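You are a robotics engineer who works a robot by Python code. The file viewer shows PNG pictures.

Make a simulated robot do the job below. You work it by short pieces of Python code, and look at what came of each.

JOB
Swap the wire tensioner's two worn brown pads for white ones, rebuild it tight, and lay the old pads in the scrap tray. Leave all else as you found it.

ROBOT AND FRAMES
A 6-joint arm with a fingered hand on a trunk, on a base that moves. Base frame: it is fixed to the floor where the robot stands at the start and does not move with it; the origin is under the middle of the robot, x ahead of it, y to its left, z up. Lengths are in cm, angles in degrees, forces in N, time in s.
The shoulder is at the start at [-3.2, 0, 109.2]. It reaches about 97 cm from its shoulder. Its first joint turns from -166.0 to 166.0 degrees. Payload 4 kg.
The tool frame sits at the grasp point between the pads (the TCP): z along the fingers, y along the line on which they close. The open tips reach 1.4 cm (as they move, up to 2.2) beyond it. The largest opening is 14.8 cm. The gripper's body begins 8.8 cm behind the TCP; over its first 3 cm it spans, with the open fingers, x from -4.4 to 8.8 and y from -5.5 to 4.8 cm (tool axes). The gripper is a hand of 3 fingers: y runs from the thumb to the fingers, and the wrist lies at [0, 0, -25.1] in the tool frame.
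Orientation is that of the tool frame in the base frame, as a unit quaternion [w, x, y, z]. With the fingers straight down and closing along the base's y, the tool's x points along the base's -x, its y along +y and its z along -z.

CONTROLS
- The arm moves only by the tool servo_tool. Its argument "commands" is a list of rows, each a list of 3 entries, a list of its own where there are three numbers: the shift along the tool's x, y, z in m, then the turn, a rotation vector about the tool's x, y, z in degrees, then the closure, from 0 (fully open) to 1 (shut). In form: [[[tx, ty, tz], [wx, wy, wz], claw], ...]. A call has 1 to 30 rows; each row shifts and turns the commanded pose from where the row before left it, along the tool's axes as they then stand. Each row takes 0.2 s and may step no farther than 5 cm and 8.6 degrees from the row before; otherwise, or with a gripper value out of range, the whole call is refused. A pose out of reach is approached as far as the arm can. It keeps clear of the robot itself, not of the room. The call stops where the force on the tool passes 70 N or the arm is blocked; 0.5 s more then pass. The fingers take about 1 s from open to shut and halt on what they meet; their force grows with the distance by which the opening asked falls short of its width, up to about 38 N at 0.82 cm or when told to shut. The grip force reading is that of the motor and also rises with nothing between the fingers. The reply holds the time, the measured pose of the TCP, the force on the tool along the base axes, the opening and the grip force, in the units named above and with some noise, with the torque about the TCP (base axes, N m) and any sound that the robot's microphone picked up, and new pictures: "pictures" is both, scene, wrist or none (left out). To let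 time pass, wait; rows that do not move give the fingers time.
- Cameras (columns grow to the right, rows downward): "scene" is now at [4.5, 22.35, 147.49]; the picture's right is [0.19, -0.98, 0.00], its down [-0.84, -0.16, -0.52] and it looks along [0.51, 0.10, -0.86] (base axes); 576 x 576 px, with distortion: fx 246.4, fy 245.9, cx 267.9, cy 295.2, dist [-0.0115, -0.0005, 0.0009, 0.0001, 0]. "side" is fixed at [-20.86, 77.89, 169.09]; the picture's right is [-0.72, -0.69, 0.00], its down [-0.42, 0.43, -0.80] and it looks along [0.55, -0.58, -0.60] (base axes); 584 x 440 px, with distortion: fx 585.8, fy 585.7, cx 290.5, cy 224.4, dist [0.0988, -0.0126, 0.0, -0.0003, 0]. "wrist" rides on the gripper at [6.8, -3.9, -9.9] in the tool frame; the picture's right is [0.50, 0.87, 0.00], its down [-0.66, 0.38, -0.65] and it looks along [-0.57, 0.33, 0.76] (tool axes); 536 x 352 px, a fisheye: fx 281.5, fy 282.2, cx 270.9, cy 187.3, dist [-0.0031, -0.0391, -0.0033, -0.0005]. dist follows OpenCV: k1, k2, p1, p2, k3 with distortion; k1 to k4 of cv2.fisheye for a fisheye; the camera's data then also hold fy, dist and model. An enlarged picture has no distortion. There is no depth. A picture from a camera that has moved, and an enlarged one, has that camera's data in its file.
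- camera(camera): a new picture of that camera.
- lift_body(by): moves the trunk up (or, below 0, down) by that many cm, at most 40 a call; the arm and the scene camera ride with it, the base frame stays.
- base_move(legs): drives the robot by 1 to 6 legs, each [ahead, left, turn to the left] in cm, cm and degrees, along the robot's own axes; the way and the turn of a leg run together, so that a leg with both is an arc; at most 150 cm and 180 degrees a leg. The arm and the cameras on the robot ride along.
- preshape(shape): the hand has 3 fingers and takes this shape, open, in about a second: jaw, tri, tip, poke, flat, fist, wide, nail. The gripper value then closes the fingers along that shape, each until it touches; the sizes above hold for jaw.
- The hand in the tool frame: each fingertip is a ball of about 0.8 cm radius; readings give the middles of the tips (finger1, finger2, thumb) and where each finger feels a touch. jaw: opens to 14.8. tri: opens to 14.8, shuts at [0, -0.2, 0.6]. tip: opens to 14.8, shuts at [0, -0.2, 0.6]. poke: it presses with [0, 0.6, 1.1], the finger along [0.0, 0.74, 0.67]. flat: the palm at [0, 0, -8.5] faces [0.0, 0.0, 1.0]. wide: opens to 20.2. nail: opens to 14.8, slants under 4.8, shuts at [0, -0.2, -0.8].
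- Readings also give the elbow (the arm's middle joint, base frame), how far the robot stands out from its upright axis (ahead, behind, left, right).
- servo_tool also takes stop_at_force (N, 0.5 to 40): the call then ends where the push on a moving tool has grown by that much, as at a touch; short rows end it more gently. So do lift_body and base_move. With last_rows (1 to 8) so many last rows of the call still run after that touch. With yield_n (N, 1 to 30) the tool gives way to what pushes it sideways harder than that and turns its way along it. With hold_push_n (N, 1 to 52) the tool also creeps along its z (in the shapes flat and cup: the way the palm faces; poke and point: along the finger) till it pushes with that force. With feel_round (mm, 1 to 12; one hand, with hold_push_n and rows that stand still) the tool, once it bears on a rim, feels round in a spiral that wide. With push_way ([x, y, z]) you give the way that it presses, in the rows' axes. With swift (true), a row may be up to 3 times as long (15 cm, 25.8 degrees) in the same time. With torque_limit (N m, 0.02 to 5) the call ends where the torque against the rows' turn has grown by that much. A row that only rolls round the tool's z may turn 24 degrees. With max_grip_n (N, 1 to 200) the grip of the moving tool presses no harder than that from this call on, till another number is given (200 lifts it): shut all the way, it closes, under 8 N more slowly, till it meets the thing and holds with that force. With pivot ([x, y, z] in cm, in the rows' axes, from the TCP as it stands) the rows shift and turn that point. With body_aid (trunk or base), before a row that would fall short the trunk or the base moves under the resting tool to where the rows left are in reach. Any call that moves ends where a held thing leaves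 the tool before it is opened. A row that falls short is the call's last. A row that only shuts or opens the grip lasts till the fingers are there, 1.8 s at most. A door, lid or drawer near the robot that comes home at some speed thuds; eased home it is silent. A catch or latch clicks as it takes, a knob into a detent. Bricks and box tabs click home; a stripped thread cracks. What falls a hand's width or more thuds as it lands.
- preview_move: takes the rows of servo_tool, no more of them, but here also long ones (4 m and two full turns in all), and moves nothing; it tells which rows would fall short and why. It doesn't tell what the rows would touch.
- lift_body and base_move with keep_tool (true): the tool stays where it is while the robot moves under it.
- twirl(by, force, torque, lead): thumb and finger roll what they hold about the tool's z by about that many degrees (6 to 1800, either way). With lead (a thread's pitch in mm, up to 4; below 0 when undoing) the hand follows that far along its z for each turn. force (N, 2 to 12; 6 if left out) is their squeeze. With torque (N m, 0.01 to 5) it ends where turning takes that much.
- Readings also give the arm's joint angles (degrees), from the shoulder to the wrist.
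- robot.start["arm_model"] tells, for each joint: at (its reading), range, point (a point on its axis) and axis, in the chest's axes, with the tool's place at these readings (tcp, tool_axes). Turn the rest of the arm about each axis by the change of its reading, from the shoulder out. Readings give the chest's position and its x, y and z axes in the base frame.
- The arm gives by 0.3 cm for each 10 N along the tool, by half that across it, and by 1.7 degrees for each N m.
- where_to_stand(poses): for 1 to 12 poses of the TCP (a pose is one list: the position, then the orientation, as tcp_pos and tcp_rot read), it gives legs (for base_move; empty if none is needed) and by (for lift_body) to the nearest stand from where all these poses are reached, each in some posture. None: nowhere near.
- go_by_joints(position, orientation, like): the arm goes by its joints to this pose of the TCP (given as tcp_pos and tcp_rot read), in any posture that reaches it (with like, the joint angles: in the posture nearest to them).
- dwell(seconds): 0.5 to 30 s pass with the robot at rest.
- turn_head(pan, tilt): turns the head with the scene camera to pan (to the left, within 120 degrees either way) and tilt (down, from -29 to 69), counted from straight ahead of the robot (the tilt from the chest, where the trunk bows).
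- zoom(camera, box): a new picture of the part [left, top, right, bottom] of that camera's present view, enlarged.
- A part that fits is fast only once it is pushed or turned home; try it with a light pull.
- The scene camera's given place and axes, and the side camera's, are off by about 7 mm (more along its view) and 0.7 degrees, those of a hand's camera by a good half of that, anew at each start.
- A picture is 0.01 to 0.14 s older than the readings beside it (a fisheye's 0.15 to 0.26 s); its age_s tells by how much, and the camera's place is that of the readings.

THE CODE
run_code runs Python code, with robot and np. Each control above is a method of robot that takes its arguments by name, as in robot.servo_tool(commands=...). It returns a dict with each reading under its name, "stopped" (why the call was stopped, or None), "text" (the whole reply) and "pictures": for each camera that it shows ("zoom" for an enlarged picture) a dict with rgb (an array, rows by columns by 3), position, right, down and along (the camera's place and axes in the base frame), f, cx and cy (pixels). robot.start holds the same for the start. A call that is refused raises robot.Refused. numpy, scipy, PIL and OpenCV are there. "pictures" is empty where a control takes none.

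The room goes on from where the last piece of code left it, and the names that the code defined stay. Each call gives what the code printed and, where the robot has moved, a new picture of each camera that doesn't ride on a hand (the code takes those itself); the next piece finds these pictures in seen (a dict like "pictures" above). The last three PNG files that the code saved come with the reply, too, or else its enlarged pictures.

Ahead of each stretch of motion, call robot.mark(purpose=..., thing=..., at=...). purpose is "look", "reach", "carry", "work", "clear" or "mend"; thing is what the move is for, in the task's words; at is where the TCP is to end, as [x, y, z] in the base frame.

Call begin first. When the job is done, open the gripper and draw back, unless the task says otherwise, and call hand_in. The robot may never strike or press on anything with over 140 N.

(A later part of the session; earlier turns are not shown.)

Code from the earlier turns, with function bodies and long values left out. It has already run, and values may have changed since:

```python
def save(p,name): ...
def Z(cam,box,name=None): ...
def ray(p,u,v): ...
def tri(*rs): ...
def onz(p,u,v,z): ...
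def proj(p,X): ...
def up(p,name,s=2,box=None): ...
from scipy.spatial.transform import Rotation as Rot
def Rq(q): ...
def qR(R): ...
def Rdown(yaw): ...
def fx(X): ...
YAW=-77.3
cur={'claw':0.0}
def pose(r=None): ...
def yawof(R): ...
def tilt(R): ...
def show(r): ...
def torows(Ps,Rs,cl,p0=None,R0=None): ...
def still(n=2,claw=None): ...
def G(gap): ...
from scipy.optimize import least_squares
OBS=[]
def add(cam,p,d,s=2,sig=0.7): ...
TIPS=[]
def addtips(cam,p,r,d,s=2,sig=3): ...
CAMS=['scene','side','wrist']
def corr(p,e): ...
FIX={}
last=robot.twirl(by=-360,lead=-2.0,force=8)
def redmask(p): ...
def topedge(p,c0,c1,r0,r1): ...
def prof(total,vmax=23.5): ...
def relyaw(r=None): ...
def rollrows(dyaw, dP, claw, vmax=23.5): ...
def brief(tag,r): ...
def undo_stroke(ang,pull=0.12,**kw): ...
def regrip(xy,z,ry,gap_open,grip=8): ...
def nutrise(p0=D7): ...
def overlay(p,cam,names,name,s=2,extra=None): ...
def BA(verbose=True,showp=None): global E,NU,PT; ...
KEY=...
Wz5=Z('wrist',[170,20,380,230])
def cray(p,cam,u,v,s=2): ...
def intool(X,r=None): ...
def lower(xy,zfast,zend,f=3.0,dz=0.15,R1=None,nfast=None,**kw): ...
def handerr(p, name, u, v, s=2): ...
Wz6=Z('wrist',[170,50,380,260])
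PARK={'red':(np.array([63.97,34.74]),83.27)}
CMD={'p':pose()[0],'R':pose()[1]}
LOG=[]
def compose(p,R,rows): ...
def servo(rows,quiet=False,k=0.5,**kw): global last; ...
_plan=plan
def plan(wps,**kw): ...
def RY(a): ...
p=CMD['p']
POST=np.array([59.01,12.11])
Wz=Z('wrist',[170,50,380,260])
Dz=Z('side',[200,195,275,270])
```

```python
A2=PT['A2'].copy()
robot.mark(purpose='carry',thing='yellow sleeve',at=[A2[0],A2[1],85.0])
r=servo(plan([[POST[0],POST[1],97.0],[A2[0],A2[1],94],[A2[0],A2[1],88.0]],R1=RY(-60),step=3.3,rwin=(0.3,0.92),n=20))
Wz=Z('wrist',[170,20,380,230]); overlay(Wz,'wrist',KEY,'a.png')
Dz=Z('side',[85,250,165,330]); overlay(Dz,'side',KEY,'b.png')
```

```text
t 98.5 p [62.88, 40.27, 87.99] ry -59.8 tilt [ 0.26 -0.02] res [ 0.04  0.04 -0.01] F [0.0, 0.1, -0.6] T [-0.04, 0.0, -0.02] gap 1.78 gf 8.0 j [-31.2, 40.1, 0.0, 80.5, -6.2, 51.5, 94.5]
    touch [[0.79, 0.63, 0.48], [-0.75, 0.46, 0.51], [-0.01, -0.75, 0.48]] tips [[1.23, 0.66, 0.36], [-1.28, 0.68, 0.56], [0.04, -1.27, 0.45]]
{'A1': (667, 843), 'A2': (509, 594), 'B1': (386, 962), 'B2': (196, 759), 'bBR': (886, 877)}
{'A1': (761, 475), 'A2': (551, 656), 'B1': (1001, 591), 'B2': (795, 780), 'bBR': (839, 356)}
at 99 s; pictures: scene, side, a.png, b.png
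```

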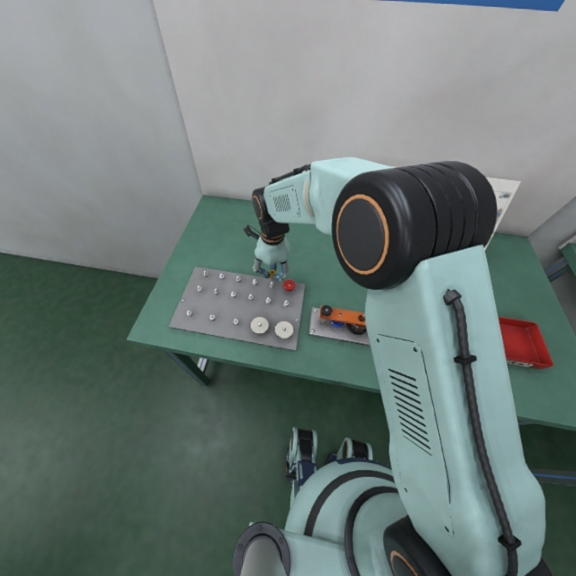

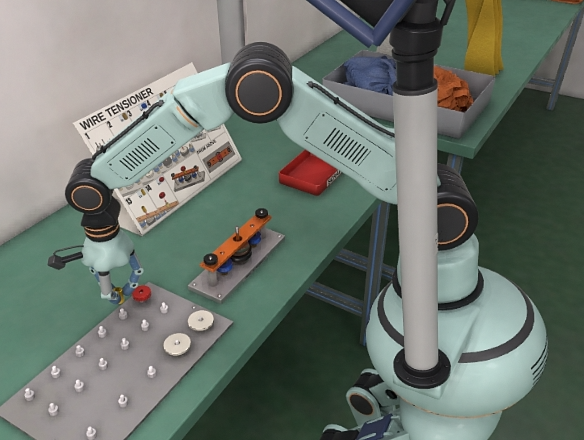

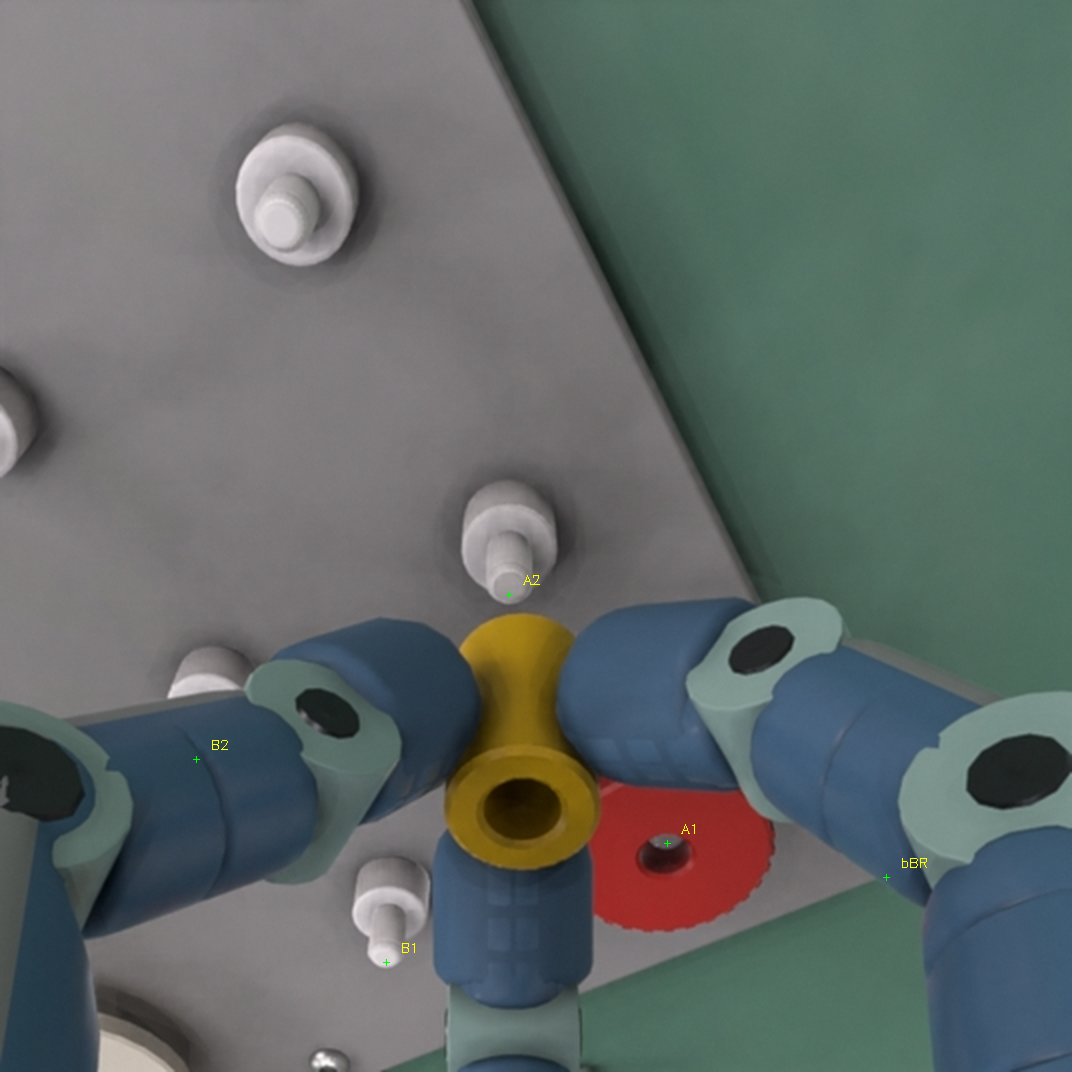

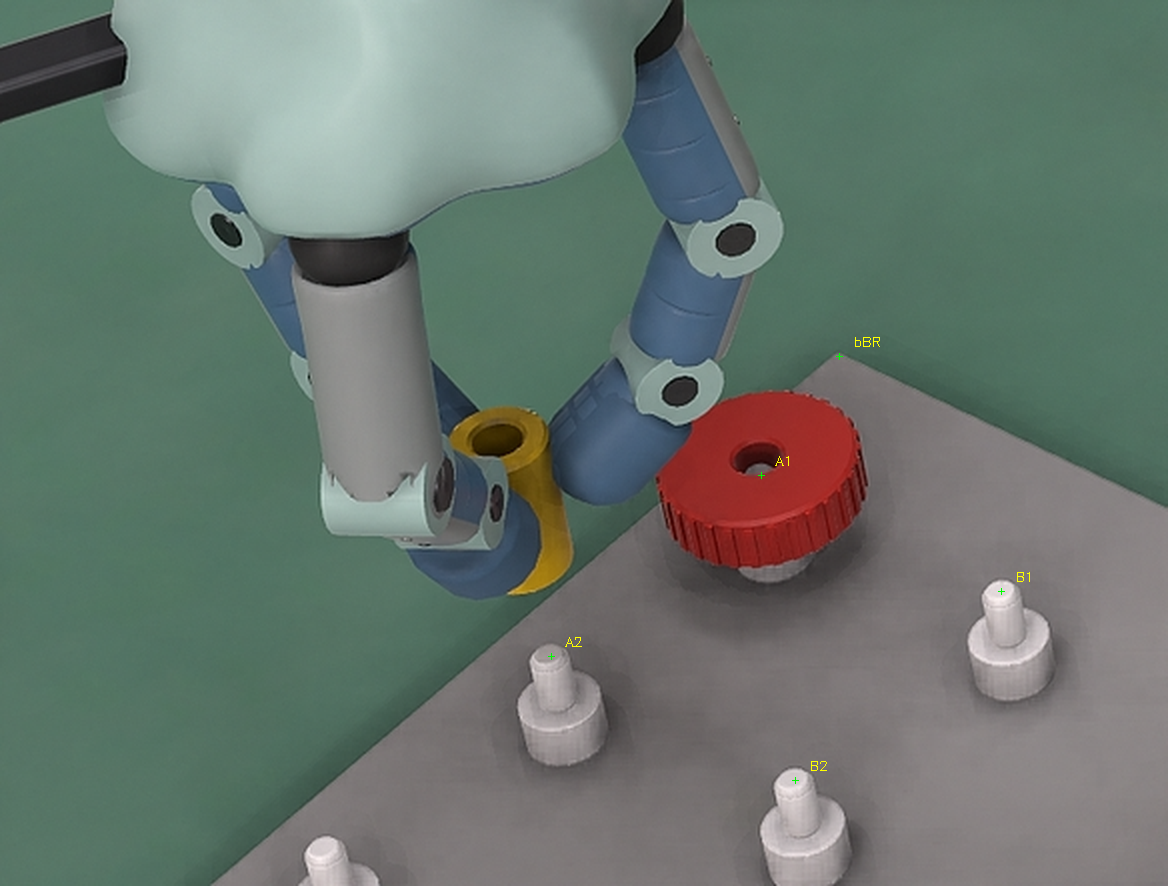

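```python
Xt,e=tri(cray(Wz,'wrist',522,808),cray(Dz,'side',498,438)); print(Xt,e,intool(Xt))
Xb,e=tri(cray(Wz,'wrist',522,664),cray(Dz,'side',524,563)); print(Xb,e,intool(Xb))
Xp,e=tri(cray(Wz,'wrist',510,585),cray(Dz,'side',550,656)); print(Xp,e,A2)
print(handerr(Wz,'A2',510,585),handerr(Wz,'A3',280,225),handerr(Wz,'B1',385,956))
add('wrist',Wz,{'A2':(510,585),'A3':(280,225),'B1':(385,956)},sig=0.8)
add('wrist',Wz5,{'B1':(499,137)},sig=0.8)
print(CMD['p'])
```

```text
[62.99544681 40.19923223 88.03628428] [0.06281476972699959, 0.0628147697269997] [ 0.04  0.13 -0.05]
[63.03803934 40.25393434 84.95971805] [0.04299859787889058, 0.04299859787890537] [0.1  0.11 3.03]
[62.88586323 40.27230672 82.68890106] [0.05265953012572117, 0.052659530125700245] [62.83711653 40.23057545 82.75398199]
[-0.059 -0.133] [-0.031 -0.063] [-0.051 -0.169]
[62.85855827 40.25028772 87.995     ]
at 99 s; pictures: none, as the robot has not moved
```

```python
def lower(xy,zfast,zend,f=3.0,dz=0.15,R1=None,fast=0.45,**kw):
    p,R=CMD['p'],CMD['R']; R1=R1 or Rdown(yawof(R)); xy=np.array(xy,float)[:2]
    Ps=[];Rs=[]
    if p[2]>zfast+0.05:
        n=max(2,int(np.ceil((p[2]-zfast)/fast)))
        for i in range(1,n+1):
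            a=min(1,i/max(1,n-1))
            Ps.append(np.r_[p[:2]+(xy-p[:2])*a,p[2]+(zfast-p[2])*i/n]); Rs.append(R1)
        z0=zfast
    else: z0=p[2]
    m=int(np.ceil((z0-zend)/dz))
    for i in range(1,m+1): Ps.append(np.r_[xy,z0+(zend-z0)*i/m]); Rs.append(R1)
    rows=torows(Ps,Rs,[cur['claw']]*len(Ps),p,R)
    r=servo(rows[:30],stop_at_force=f,**kw)
    if r['stopped']: CMD['p']=np.r_[0.6*xy+0.4*CMD['p'][:2],CMD['p'][2]]; CMD['R']=R1
    return r
xy=CMD['p'][:2]+[-0.11,0.01]
r=lower(xy,86.1,84.2,dz=0.17)
Wz=Z('wrist',[170,50,380,260]); up(Wz,'a.png',1.3)
Dz=Z('side',[95,275,155,325]); up(Dz,'b.png',1.5)
```

```text
t 102.4 p [62.84, 40.27, 84.53] ry -59.8 tilt [ 0.26 -0.02] res None F [0.0, -0.5, 0.5] T [-0.01, 0.01, -0.03] gap 1.77 gf 7.8 j [-31.0, 43.2, 0.0, 80.9, -6.5, 48.0, 94.8]
    touch [[0.81, 0.63, 0.39], [-0.65, 0.48, 0.46], [-0.03, -0.72, 0.46]] tips [[1.35, 0.8, 0.43], [-1.28, 0.68, 0.56], [0.04, -1.27, 0.45]]
    STOP stopped in row 17: the force on the tool changed by as much as was ask
at 102 s; pictures: scene, side, a.png, b.png
```

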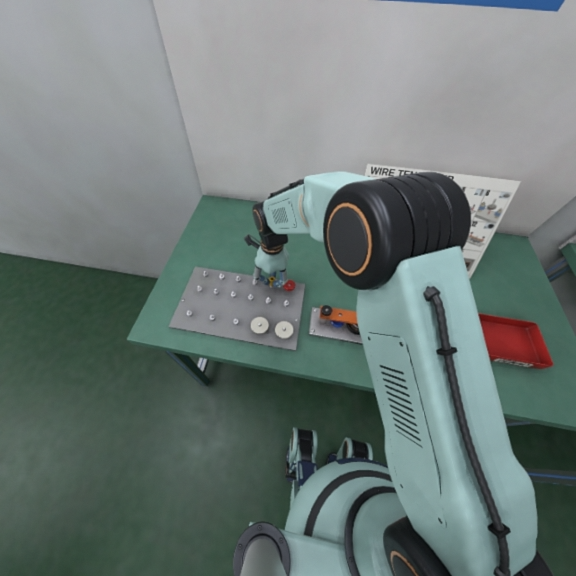

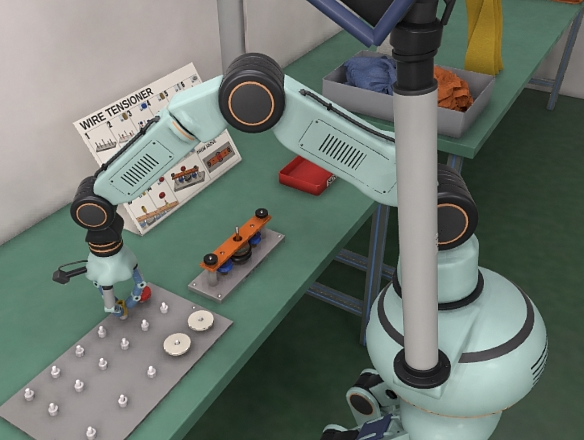

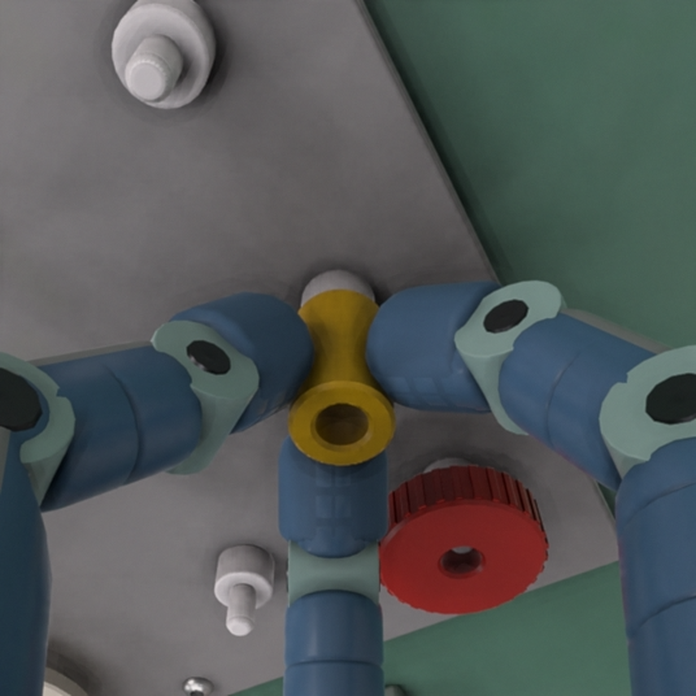

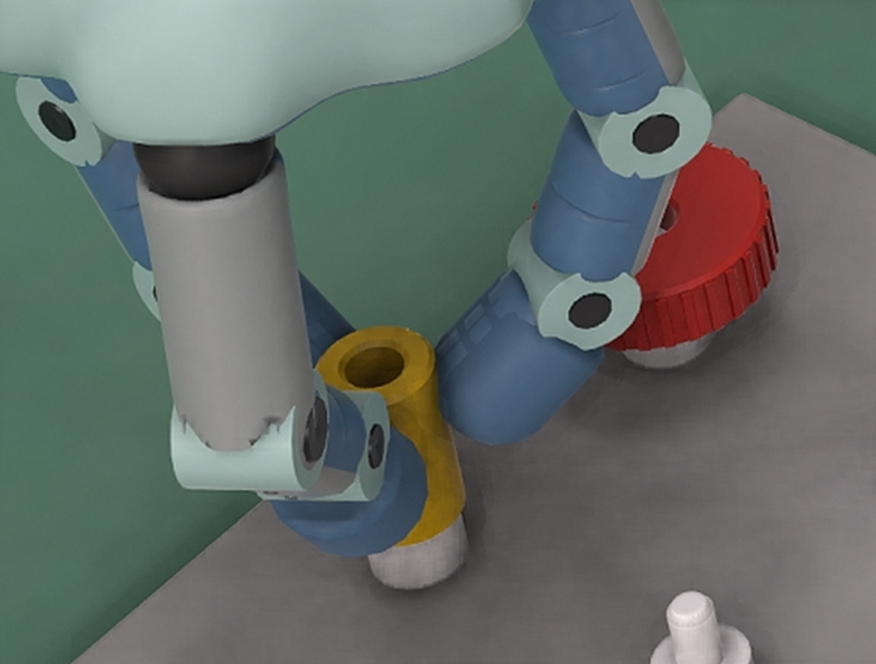

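```python
PARK['sleeve']=(CMD['p'][:2].copy(),84.53)
robot.mark(purpose='clear',thing='yellow sleeve',at=[62.8,40.25,87])
r=servo(still(1,G(3.0)))
NL=PT['nutL'].copy(); NR=PT['nutR'].copy()
robot.mark(purpose='reach',thing='left black nut',at=[NL[0],NL[1],88.6])
p=CMD['p']
rows=plan([[p[0],p[1],89.5],[NL[0]+0.8,NL[1]+3,92.5],[NL[0],NL[1],92.3],[NL[0],NL[1],90.3]],R1=RY(-150),claw=G(4.0),n=19,cwin=(0.3,0.8),rwin=(0.15,1.0),rad=2)
print(robot.preview_move(commands=rows)['text'])
r=servo(rows)
Wz=Z('wrist',[170,20,380,230]); overlay(Wz,'wrist',KEY,'a.png')
Dz=Z('side',[180,225,240,285]); overlay(Dz,'side',KEY,'b.png')
```

```text
t 103.6 p [62.84, 40.27, 84.48] ry -59.8 tilt [ 0.26 -0.02] res [ 0.05  0.01 -0.05] F [-0.12, -0.03, 0.85] T [0.0, -0.04, -0.01] gap 2.95 gf 0.1 j [-31.0, 43.3, 0.0, 81.0, -6.5, 47.9, 94.8]
every row is in reach
fingertips at the last pose, as now bent (base frame): [[57.4, 19.4, 89.6], [54.7, 22.4, 89.6], [58.5, 23.1, 89.6]]
t 107.7 p [56.82, 21.63, 90.19] ry -150.2 tilt [-0.37  0.29] res [-0.07  0.04 -0.11] F [-0.6, -0.1, 0.2] T [-0.02, -0.02, -0.02] gap 3.92 gf 0.1 j [-18.5, 18.2, 0.0, 116.9, -4.2, 36.5, 171.8]
{'C1': (210, 935), 'nutL': (511, 716), 'pinL': (790, 508), 'barFL': (486, 784), 'barBL': (346, 595), 'scrFL': (498, 683), 'bFR': (492, 931)}
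{'red': (976, 21), 'nutL': (588, 477), 'pinL': (763, 410), 'barFL': (635, 668), 'barBL': (437, 581)}
at 108 s; pictures: scene, side, a.png, b.png
```

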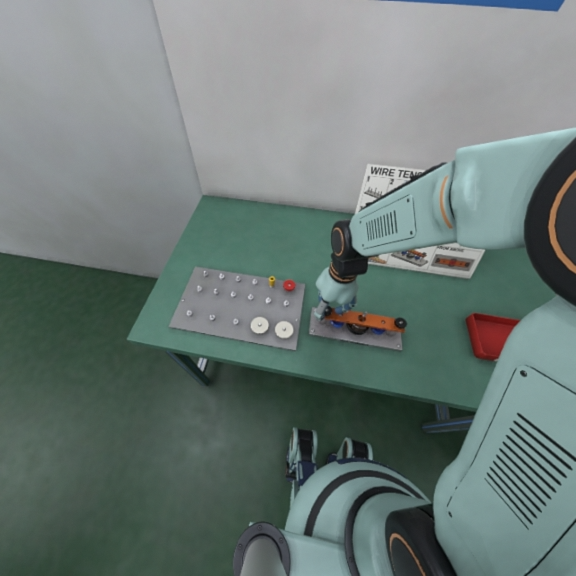

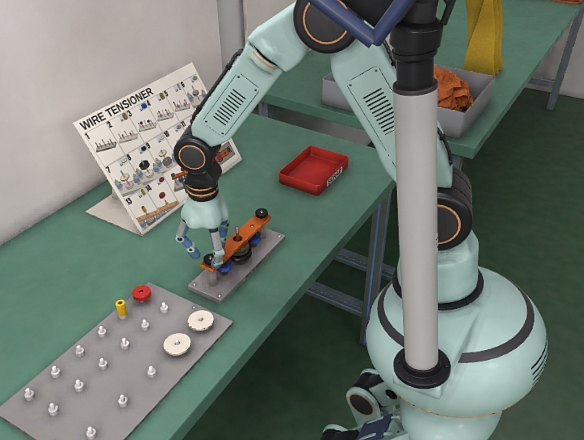

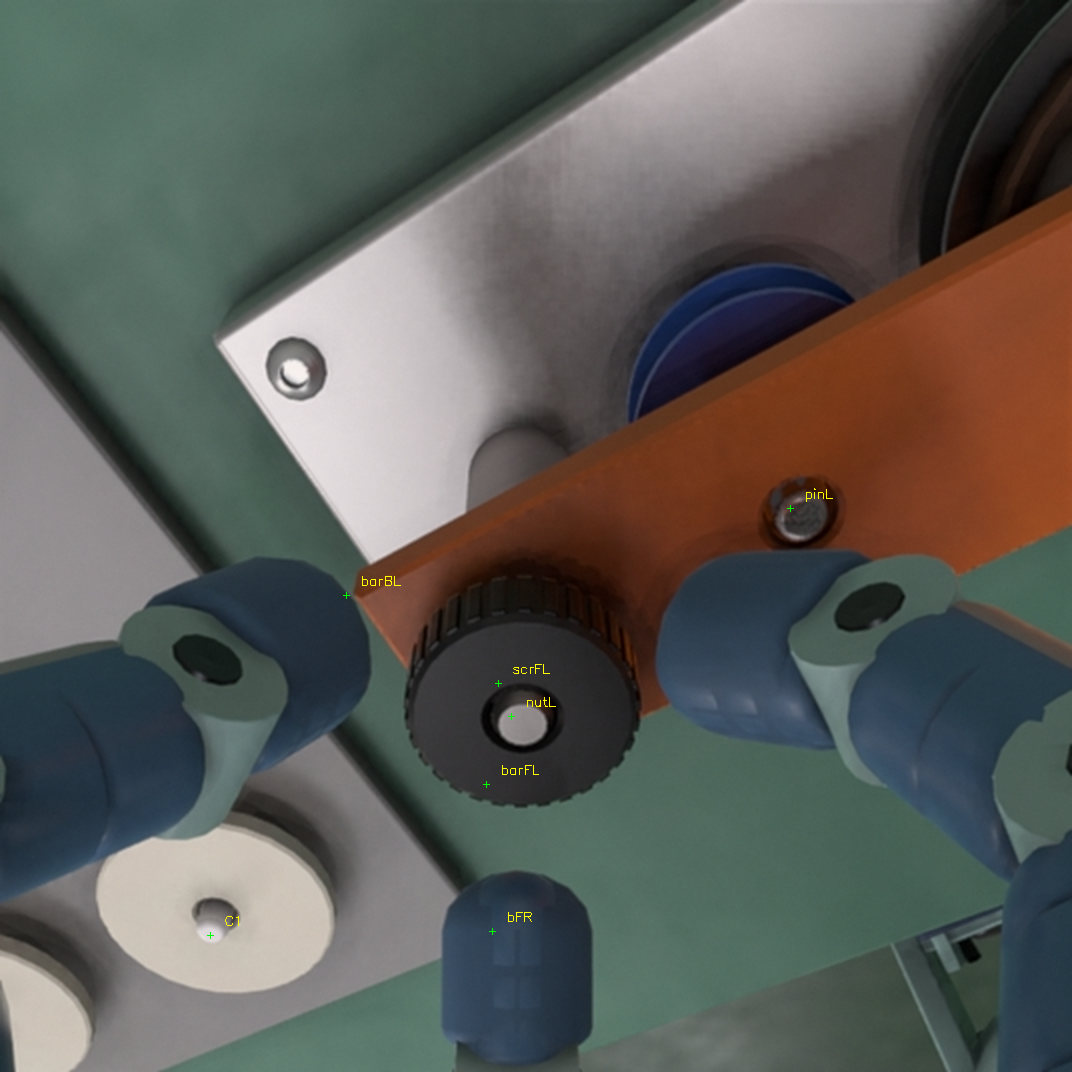

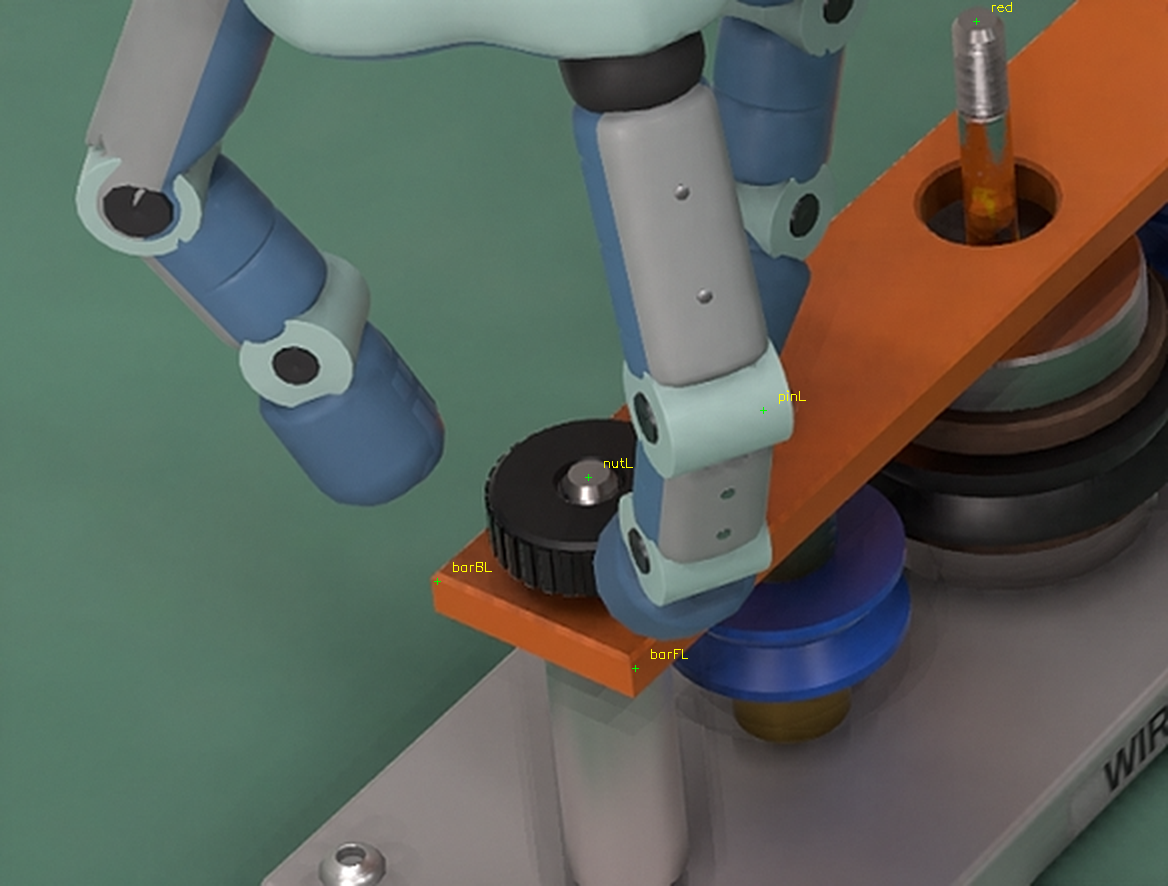

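```python
add('wrist',Wz,{'nutL':(523,725),'pinL':(800,516),'C1':(210,932),'scrBL':(293,373)},sig=0.9)
print(handerr(Wz,'nutL',523,725))
r=servo(plan([[NL[0],NL[1],88.66]],R1=RY(-146),claw=G(3.6),n=4)+still(1,1.0)+still(2,1.0),max_grip_n=12)
robot.mark(purpose='work',thing='left black nut',at=[NL[0],NL[1],89.3])
for a in (3,3,4,5):
    r=servo([[[0,0,0],[0,0,-a],1.0]],quiet=True); print(a,'ry %.1f'%relyaw(),r['torque'],r['contact_force'],r['grasp_force'])
Wz=Z('wrist',[170,50,380,260]); up(Wz,'a.png',1.5)
Dz=Z('side',[180,225,240,285]); up(Dz,'b.png',1.5)
```

```text
[0.178 0.109]
t 110.4 p [57.0, 21.65, 88.83] ry -146.1 tilt [0.45 0.19] res [0.11 0.06 0.17] F [2.43, 0.86, 8.2] T [-0.07, 0.03, 0.0] gap 1.51 gf 12.0 j [-18.5, 19.7, 0.0, 117.4, -5.3, 33.9, 168.9]
    touch [[1.21, 0.72, 0.64], [-1.37, 0.77, 0.49], [-0.05, -1.05, 0.59]] tips [[1.35, 0.68, 0.45], [-1.67, 0.78, 0.55], [0.02, -1.37, 0.59]]
3 ry -143.2 [0.02, -0.06, 0.0] [6.1, 2.9, 0.2] 11.8
3 ry -140.1 [-0.03, -0.01, -0.07] [6.1, 3.8, -0.2] 11.2
4 ry -136.1 [-0.4, 0.46, 0.07] [7.0, 3.3, 3.1] 12.0
5 ry -131.3 [-0.03, -0.08, 0.01] [4.4, 5.5, 4.8] 12.0
at 113 s; pictures: scene, side, a.png, b.png
```

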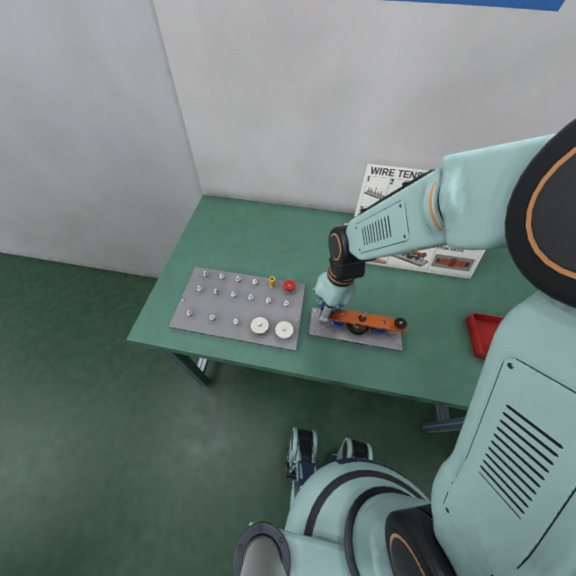

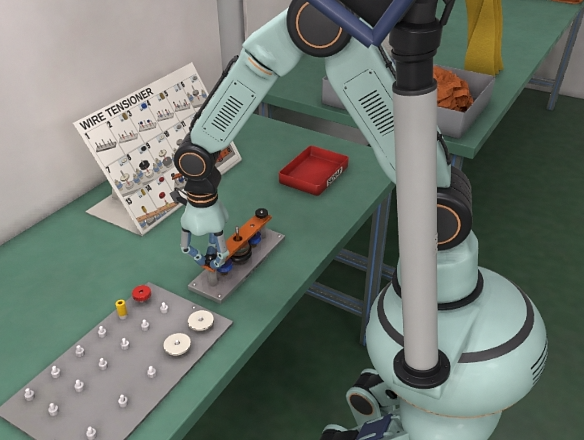

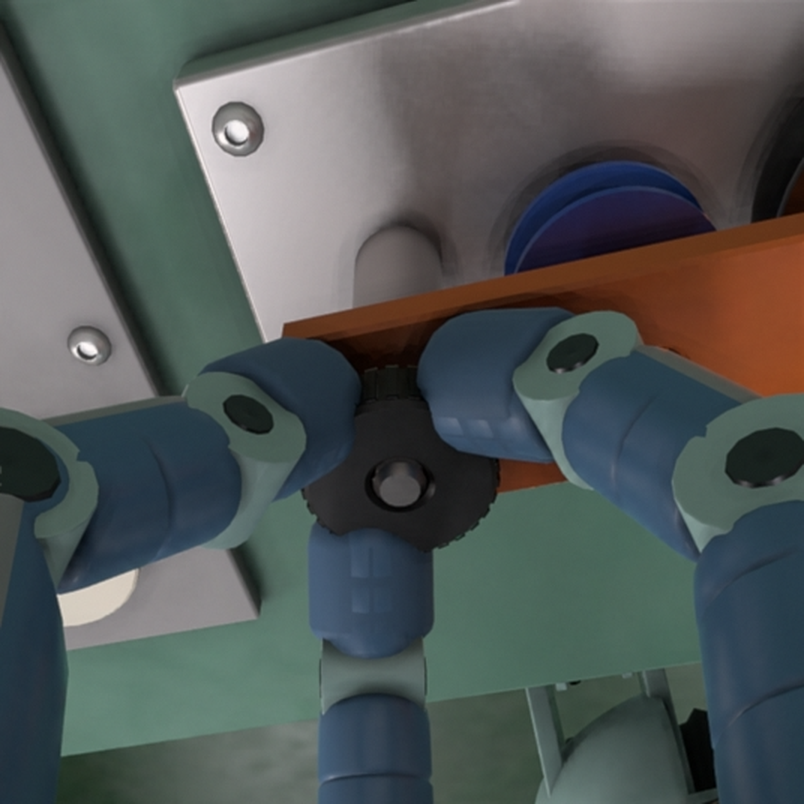

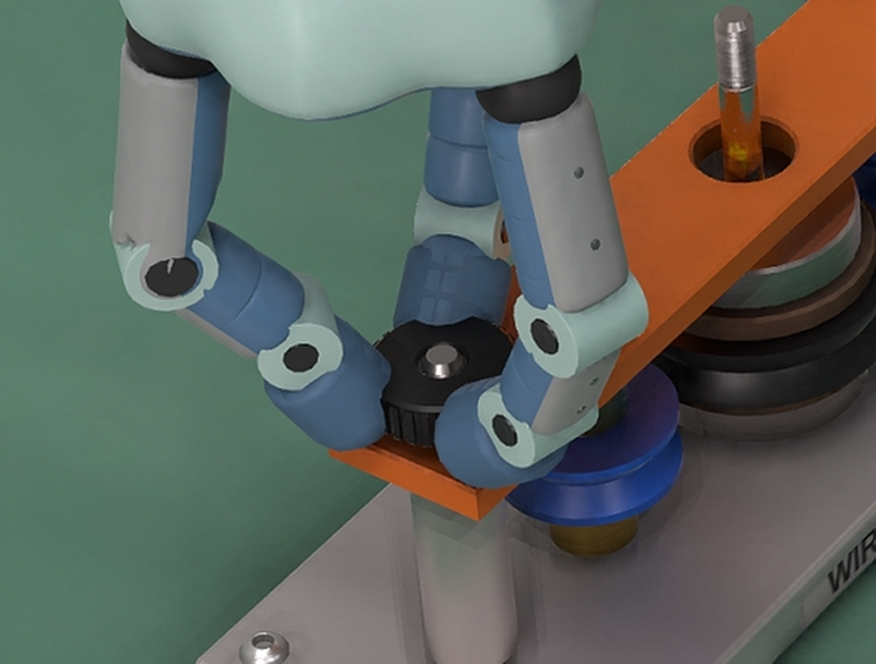

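```python
robot.mark(purpose='mend',thing='left black nut',at=[NL[0],NL[1],88.55])
r=servo(still(1,G(3.7)))
Wz=Z('wrist',[170,50,380,260]); overlay(Wz,'wrist',KEY,'a.png')
Dz=Z('side',[180,225,240,285]); up(Dz,'b.png',1.5)
p,R=pose(); print([ (proj(corr(Wz,E['wrist']),p+R.apply([0,0,z]))*2).round() for z in (0,0.3,0.6)])
```

```text
t 114.9 p [57.09, 21.92, 88.83] ry -131.3 tilt [0. 0.] res [ 0.02  0.07 -0.04] F [0.75, 0.43, 0.75] T [0.03, 0.01, -0.02] gap 3.9 gf 0.1 j [-18.5, 20.1, 0.0, 116.8, -5.0, 34.5, 153.7]
{'C1': (25, 748), 'nutL': (542, 642), 'pinL': (874, 507), 'barFL': (453, 690), 'barBL': (384, 454), 'scrFL': (440, 562), 'bFR': (331, 812)}
[array([512., 641.]), array([512., 624.]), array([512., 608.])]
at 115 s; pictures: scene, side, a.png, b.png
```

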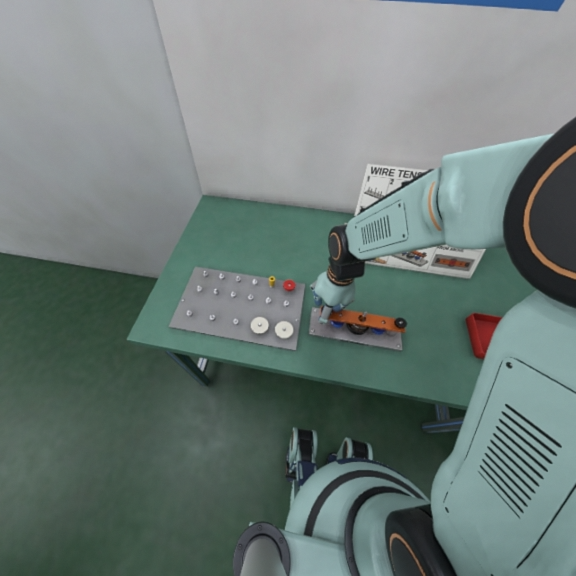

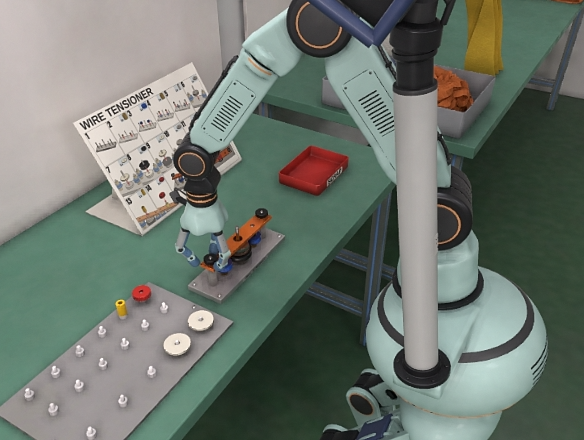

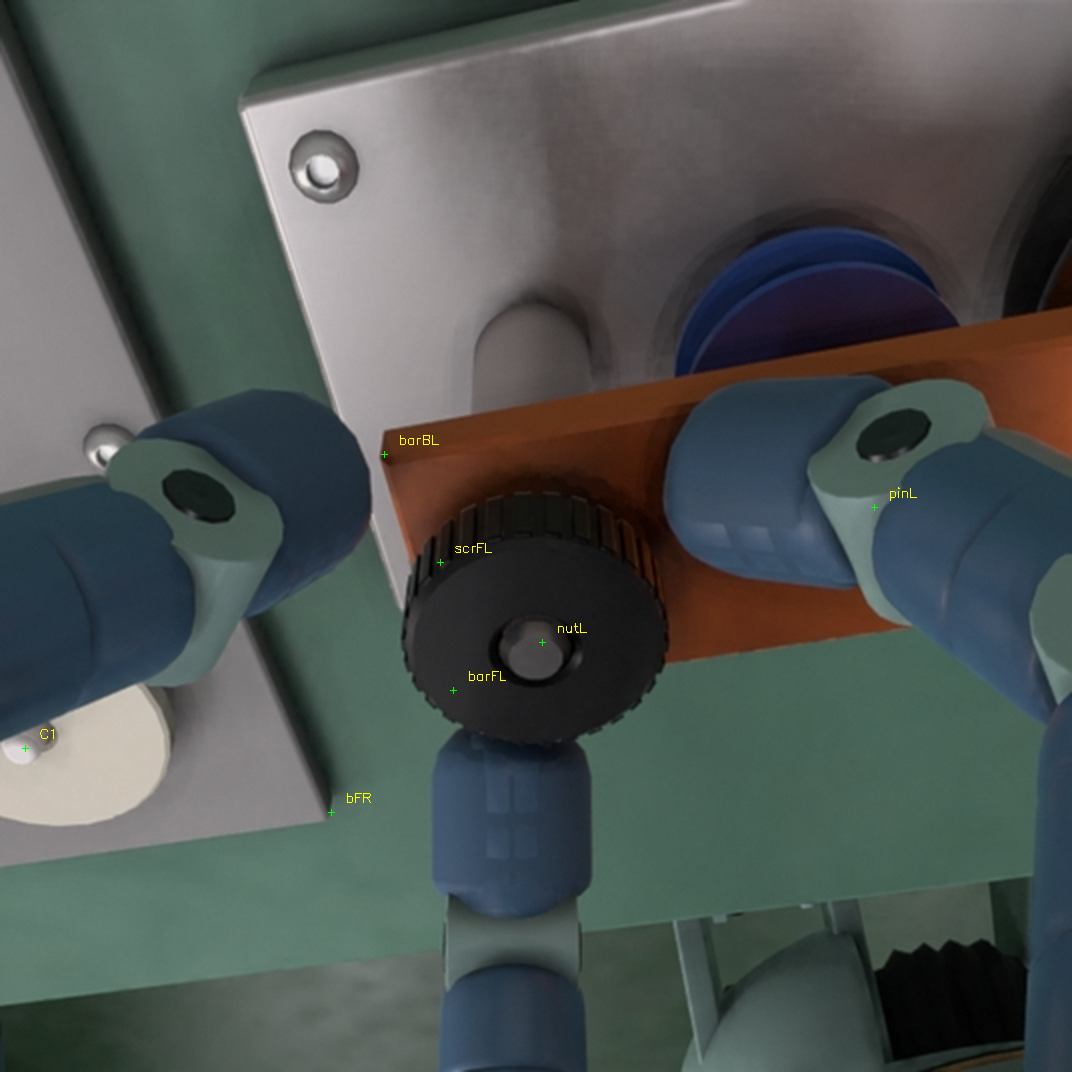

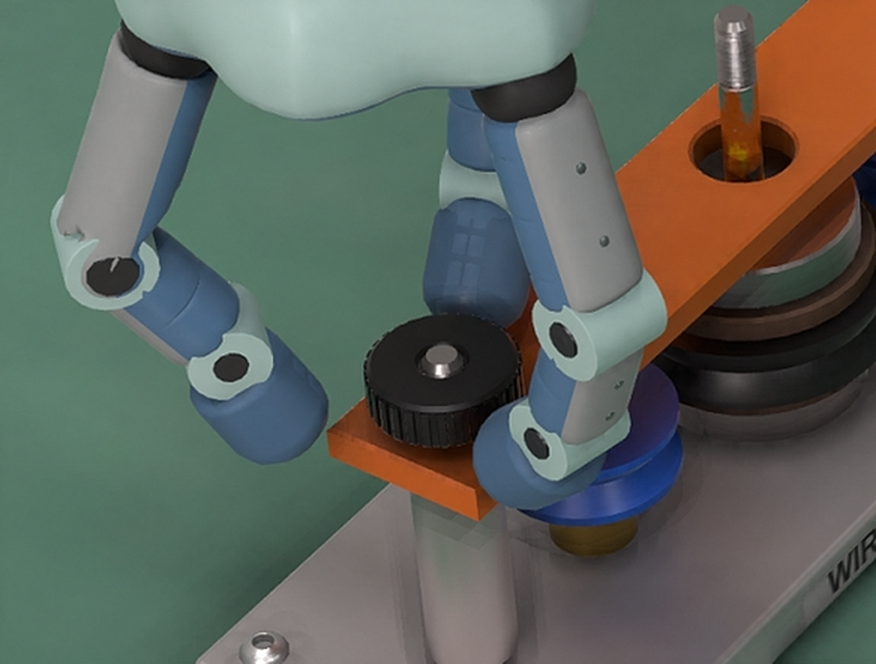

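```python
def offs(p,name,u,v,s=2,z=None):
    # where the feature is relative to the tool's axis (base xy), from one wrist picture and its known height
    z=PT[name][2] if z is None else z
    o,d=cray(p,'wrist',u,v,s); X=o+d*(z-o[2])/d[2]; P,R=pose(); ax=R.apply([0,0,1]); Q=P+ax*(z-P[2])/ax[2]
    return (X-Q)[:2].round(3)
d=offs(Wz,'nutL',534,654); print(d, pose()[0][:2]+d, NL)
CMD['p'],CMD['R']=pose()
r=servo(plan([np.r_[CMD['p'][:2]+d,88.56]],R1=RY(-138),claw=G(3.5),n=3)+still(1))
Wz=Z('wrist',[200,100,340,240]); overlay(Wz,'wrist',['nutL'],'a.png',1)
p,R=pose(); print([ (proj(corr(Wz,E['wrist']),p+R.apply([0,0,z]))).round() for z in (0,0.3,0.6)])
```

```text
[-0.366 -0.253] [56.724 21.667] [56.89276451 21.58738332 88.59222203]
t 116.2 p [56.5, 21.42, 88.55] ry -137.7 tilt [0.4  0.12] res [-0.22 -0.25 -0.01] F [1.3, 1.0, 5.0] T [-0.08, -0.02, 0.01] gap 3.76 gf 0.0 j [-18.5, 19.6, 0.0, 118.5, -5.5, 33.2, 160.5]
    touch [[1.84, 1.09, 1.26], None, None] tips [[1.91, 1.11, 0.4], [-2.25, 1.35, 0.62], [0.01, -2.55, 0.62]]
{'nutL': (255, 247)}
[array([270., 269.]), array([270., 255.]), array([270., 242.])]
at 116 s; pictures: scene, side, a.png
```

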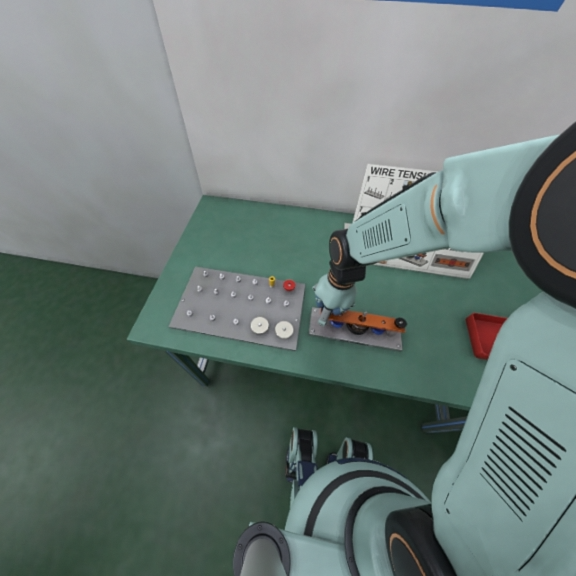

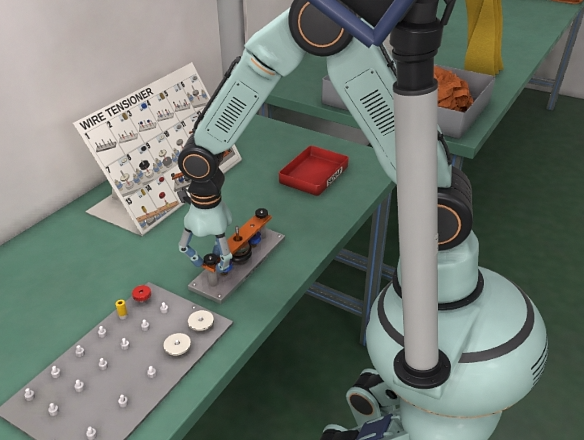

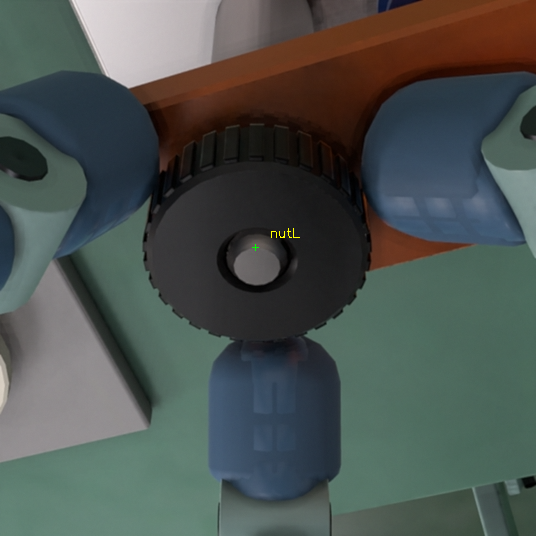

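```python
# the corner FL was picked too low in the first side picture: drop it there
OBS[:]=[o for o in OBS if not (o[2]=='barFL' and o[0]=='side')]
add('wrist',Wz,{'nutL':(257,267)},s=1,sig=1.5)
FIX['barBL']=(np.array([np.nan,np.nan,87.28]),0.05)
BA(showp=KEY)
d=offs(Wz,'nutL',257,267,1); print(d,pose()[0][:2]+d)
```

```text
rms 0.6932175048574504 off [-0.19  0.05]
[[-0.02  0.09 -0.1  -0.37 -0.05 -0.09]
 [-0.09 -0.    0.01  0.02 -0.14  0.05]
 [ 0.03 -0.04  0.05  0.04  0.02  0.09]
 [ 0.03  0.02  0.01 -0.04  0.04  0.03]
 [-0.03 -0.    0.02  0.13 -0.09  0.05]
 [ 0.   -0.11 -0.    0.12  0.    0.  ]
 [-0.08 -0.01  0.01  0.    0.01 -0.12]
 [ 0.01  0.06  0.01 -0.13  0.02  0.  ]]
scene [-0.42  0.08  0.24  0.46 -0.37 -0.18]
side [ 0.23  0.    0.23 -0.13 -0.23 -0.07]
wrist [-0.01  0.23 -0.93 -0.42 -0.05  0.09]
A1 [64.06 34.77 82.83] [70.13 19.84 82.83] [0.05 0.04 0.12]
A2 [62.85 40.23 82.82] [70.16 25.43 82.82] [0.04 0.03 0.12]
B1 [58.24 33.46 82.83] [64.17 19.84 82.83] [0.04 0.03 0.12]
B2 [57.   38.91 82.83] [64.16 25.42 82.83] [0.05 0.04 0.12]
B3 [55.78 44.36 82.83] [64.17 31.01 82.83] [0.05 0.04 0.12]
C1 [49.7  30.74 82.82] [55.24 19.07 82.82] [0.04 0.04 0.12]
C2 [48.09 37.74 82.82] [55.21 26.24 82.82] [0.04 0.04 0.12]
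C3 [46.5  44.75 82.83] [55.2  33.43 82.83] [0.04 0.04 0.12]
red [58.97 12.12 90.59] [60.2  -1.14 90.59] [0.03 0.02 0.11]
nutL [56.82 21.59 88.75] [60.18  8.57 88.75] [0.03 0.02 0.11]
nutR [61.08  2.64 88.74] [ 60.17 -10.85  88.74] [0.04 0.04 0.11]
pinL [57.71 17.69 87.13] [60.19  4.57 87.13] [0.03 0.02 0.11]
pinR [60.2   6.57 87.13] [60.17 -6.83 87.13] [0.04 0.03 0.11]
barFL [54.73 22.65 87.09] [58.37 10.07 87.09] [0.05 0.03 0.11]
barBL [58.22 23.42 87.11] [61.94 10.05 87.11] [0.04 0.03 0.11]
barFR [59.64  0.82 87.09] [ 58.36 -12.31  87.09] [0.04 0.04 0.11]
scrFL [53.02 23.08 81.44] [56.8  10.86 81.44] [0.04 0.03 0.12]
bBR [68.   30.62 80.6 ] [73.07 14.92 80.6 ] [0.06 0.04 0.13]
bFR [45.81 25.6  80.55] [50.32 14.9  80.55] [0.04 0.04 0.12]
[0.131 0.187] [56.631 21.607]
at 116 s; pictures: none, as the robot has not moved
```

```python
import inspect
PRI={'scene':np.array([.45,.45,1.2,.45,.45,.45]),'side':np.array([.45,.45,1.2,.45,.45,.45]),'wrist':np.array([.3,.3,.8,.3,.3,.3])}
def BA(verbose=True,showp=None):
    global E,PT,NU
    names=sorted({o[2] for o in OBS if sum(1 for q in OBS if q[2]==o[2])>=2})
    X0=np.array([PT[n] if n in PT else tri(*[ray(o[1],o[3],o[4]) for o in OBS if o[2]==n])[0] for n in names])
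    idx={n:i for i,n in enumerate(names)}
    keys=sorted({tuple(o[1]['position']) for o in OBS if o[0]=='wrist'}); nk=len(keys)
    groups=[[n for n in names if n[0] in 'ABC' and len(n)==2],['pinL','pinR'],['nutL','nutR'],['scrBL','scrFL','scrFR'],['barFL','barBL','barFR'],['bscrL','bscrR']]
    b=20+6*nk
    def res(x):
        e=x[:18].reshape(3,6); off=x[18:20]; nu=x[20:b].reshape(-1,6); X=x[b:].reshape(-1,3); out=[]
        cache={}
        for c,p,n,u,v,s in OBS:
            if n not in idx: continue
            key=(c,p['f'],p['cx'],tuple(p['position']))
            if key not in cache: cache[key]=corr(p,e[CAMS.index(c)]+(nu[keys.index(key[3])] if c=='wrist' else 0))
            out+=list((proj(cache[key],X[idx[n]])-[u,v])/s)
        for c,p,P,R,t,u,v,s in TIPS:
            tt=t.copy(); tt[:2]-=off[0]*t[:2]/np.linalg.norm(t[:2]); tt[2]+=off[1]
            out+=list((proj(corr(p,e[CAMS.index(c)]),P+R.apply(tt))-[u,v])/s)
        for g in groups:
            z=np.array([X[idx[n],2] for n in g]); out+=list((z-z.mean())/0.02)
        for n,(xyz,s) in FIX.items():
            out+=[(X[idx[n],k]-xyz[k])/s for k in range(3) if np.isfinite(xyz[k])]
        out+=list(e[0]/PRI['scene'])+list(e[1]/PRI['side'])+list(e[2]/PRI['wrist'])+list(off/0.2)+list((nu/[.05,.05,.05,.15,.15,.15]).ravel())
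        return np.array(out)
    s=least_squares(res,np.r_[E['scene'],E['side'],E['wrist'],np.zeros(2+6*nk),X0.ravel()],max_nfev=12)
    E=dict(zip(CAMS,s.x[:18].reshape(3,6))); PT={n:s.x[b:].reshape(-1,3)[i] for n,i in idx.items()}; NU=s.x[20:b].reshape(-1,6)
    if verbose:
        print('rms',np.sqrt(np.mean(s.fun**2)),'off',s.x[18:20].round(2))
        for c in CAMS: print(c,E[c].round(2))
        for n in (showp or names): print(n,PT[n].round(2),fx(PT[n]))
FIX['barBL']=(np.array([np.nan,np.nan,87.27]),0.06)
BA(showp=KEY)
d=offs(Wz,'nutL',257,267,1); print(d,pose()[0][:2]+d)
```

```text
rms 0.6542391028802403 off [-0.17 -0.11]
scene [-0.4   0.    0.1   0.47 -0.39 -0.18]
side [ 0.27 -0.11  0.17 -0.12 -0.24 -0.04]
wrist [-0.01  0.33 -1.08 -0.45 -0.02  0.08]
A1 [64.05 34.77 83.02] [70.12 19.84 83.02]
A2 [62.84 40.23 83.01] [70.15 25.43 83.01]
B1 [58.23 33.46 83.02] [64.16 19.84 83.02]
B2 [56.99 38.9  83.02] [64.15 25.42 83.02]
B3 [55.78 44.36 83.02] [64.16 31.01 83.02]
C1 [49.69 30.75 83.01] [55.23 19.07 83.01]
C2 [48.09 37.74 83.01] [55.21 26.25 83.01]
C3 [46.49 44.75 83.02] [55.19 33.43 83.02]
red [58.97 12.12 90.75] [60.2  -1.14 90.75]
nutL [56.82 21.58 88.92] [60.17  8.57 88.92]
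nutR [61.08  2.65 88.91] [ 60.17 -10.85  88.91]
pinL [57.72 17.7  87.3 ] [60.19  4.57 87.3 ]
pinR [60.2   6.57 87.29] [60.18 -6.82 87.29]
barFL [54.75 22.65 87.24] [58.39 10.06 87.24]
barBL [58.24 23.41 87.24] [61.96 10.03 87.24]
barFR [59.65  0.81 87.23] [ 58.37 -12.32  87.23]
scrFL [53.02 23.08 81.62] [56.79 10.86 81.62]
bBR [67.99 30.62 80.78] [73.06 14.92 80.78]
bFR [45.8  25.6  80.74] [50.31 14.91 80.74]
[0.138 0.179] [56.638 21.599]
at 116 s; pictures: none, as the robot has not moved
```

```python
_servo=servo
def servo(rows,quiet=False,k=0.2,**kw):
    global last
    r=robot.servo_tool(commands=rows,**kw); last=r; cur['claw']=rows[-1][2]
    pm,Rm=pose(r); F=np.array(r.get('mean force',r['contact_force'])); res=None
    if r['stopped']:
        # nearest commanded pose along the rows
        p,R=CMD['p'],CMD['R']; best=None
        for row in rows:
            for a in np.linspace(0,1,11):
                q,Q=compose(p,R,[[np.array(row[0])*a,np.array(row[1])*a,0]])
                c=np.linalg.norm(q-pm)+np.degrees((Q.inv()*Rm).magnitude())*0.05
                if best is None or c<best[0]: best=(c,q,Q)
            p,R=compose(p,R,[row])
        CMD['p'],CMD['R']=best[1],best[2]; res=(pm-best[1]).round(2)
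    else:
        p,R=compose(CMD['p'],CMD['R'],rows); res=(pm-p).round(2); rr=(Rm*R.inv()).as_rotvec(degrees=True)
        if 'touch' in r and cur.get('fixed'): k=0
        if np.linalg.norm(F)>2: k=0
        LOG.append((p,res,rr.round(2),F))
        CMD['p']=p+k*(pm-p); CMD['R']=Rot.from_rotvec(k*rr,degrees=True)*R
    r['res']=res
    if not quiet:
        print('t',r['time'],'p',r['tcp_pos'],'ry %.1f'%relyaw(r),'tilt',tilt(Rm),'res',res,'F',F,'T',r['torque'],'gap',r['finger_gap'],'gf',r['grasp_force'],'j7',r['joint angles'][-1])
        if 'touch' in r: print('    touch',r['touch'],'tips',r['fingertips'])
        if r['stopped']: print('    STOP',r['stopped'][:70])
    for line in r['text'].split('\n'):
        if any(w in line.lower() for w in ('sound','hear','click','thud','crack')): print('    !!',line)
    return r
CMD['p']=np.array([56.53,21.35,88.39]); CMD['R']=Rot.from_rotvec([-0.1*0,0,0],degrees=True)*RY(-138)
cur['fixed']=True
r=servo(plan([[56.74,21.55,88.9]],R1=RY(-138),n=2)+still(1,1.0)+still(2,1.0),max_grip_n=7)
Wz=Z('wrist',[200,100,340,240]); overlay(Wz,'wrist',['nutL'],'a.png',1)
Dz=Z('side',[185,235,235,275]); up(Dz,'b.png',1)
```

```text
t 118.5 p [56.8, 21.68, 88.91] ry -137.5 tilt [0.18 0.18] res [0.06 0.13 0.01] F [ 0.39 -0.33 -0.05] T [0.01, 0.0, 0.0] gap 2.51 gf 4.9 j7 160.1
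    touch [[1.27, 0.62, 0.66], [-1.0, 0.68, 0.55], [0.14, -1.5, 0.56]] tips [[1.79, 0.96, 0.6], [-1.71, 1.01, 0.58], [0.01, -1.94, 0.61]]
{'nutL': (282, 268)}
at 118 s; pictures: scene, side, a.png, b.png
```

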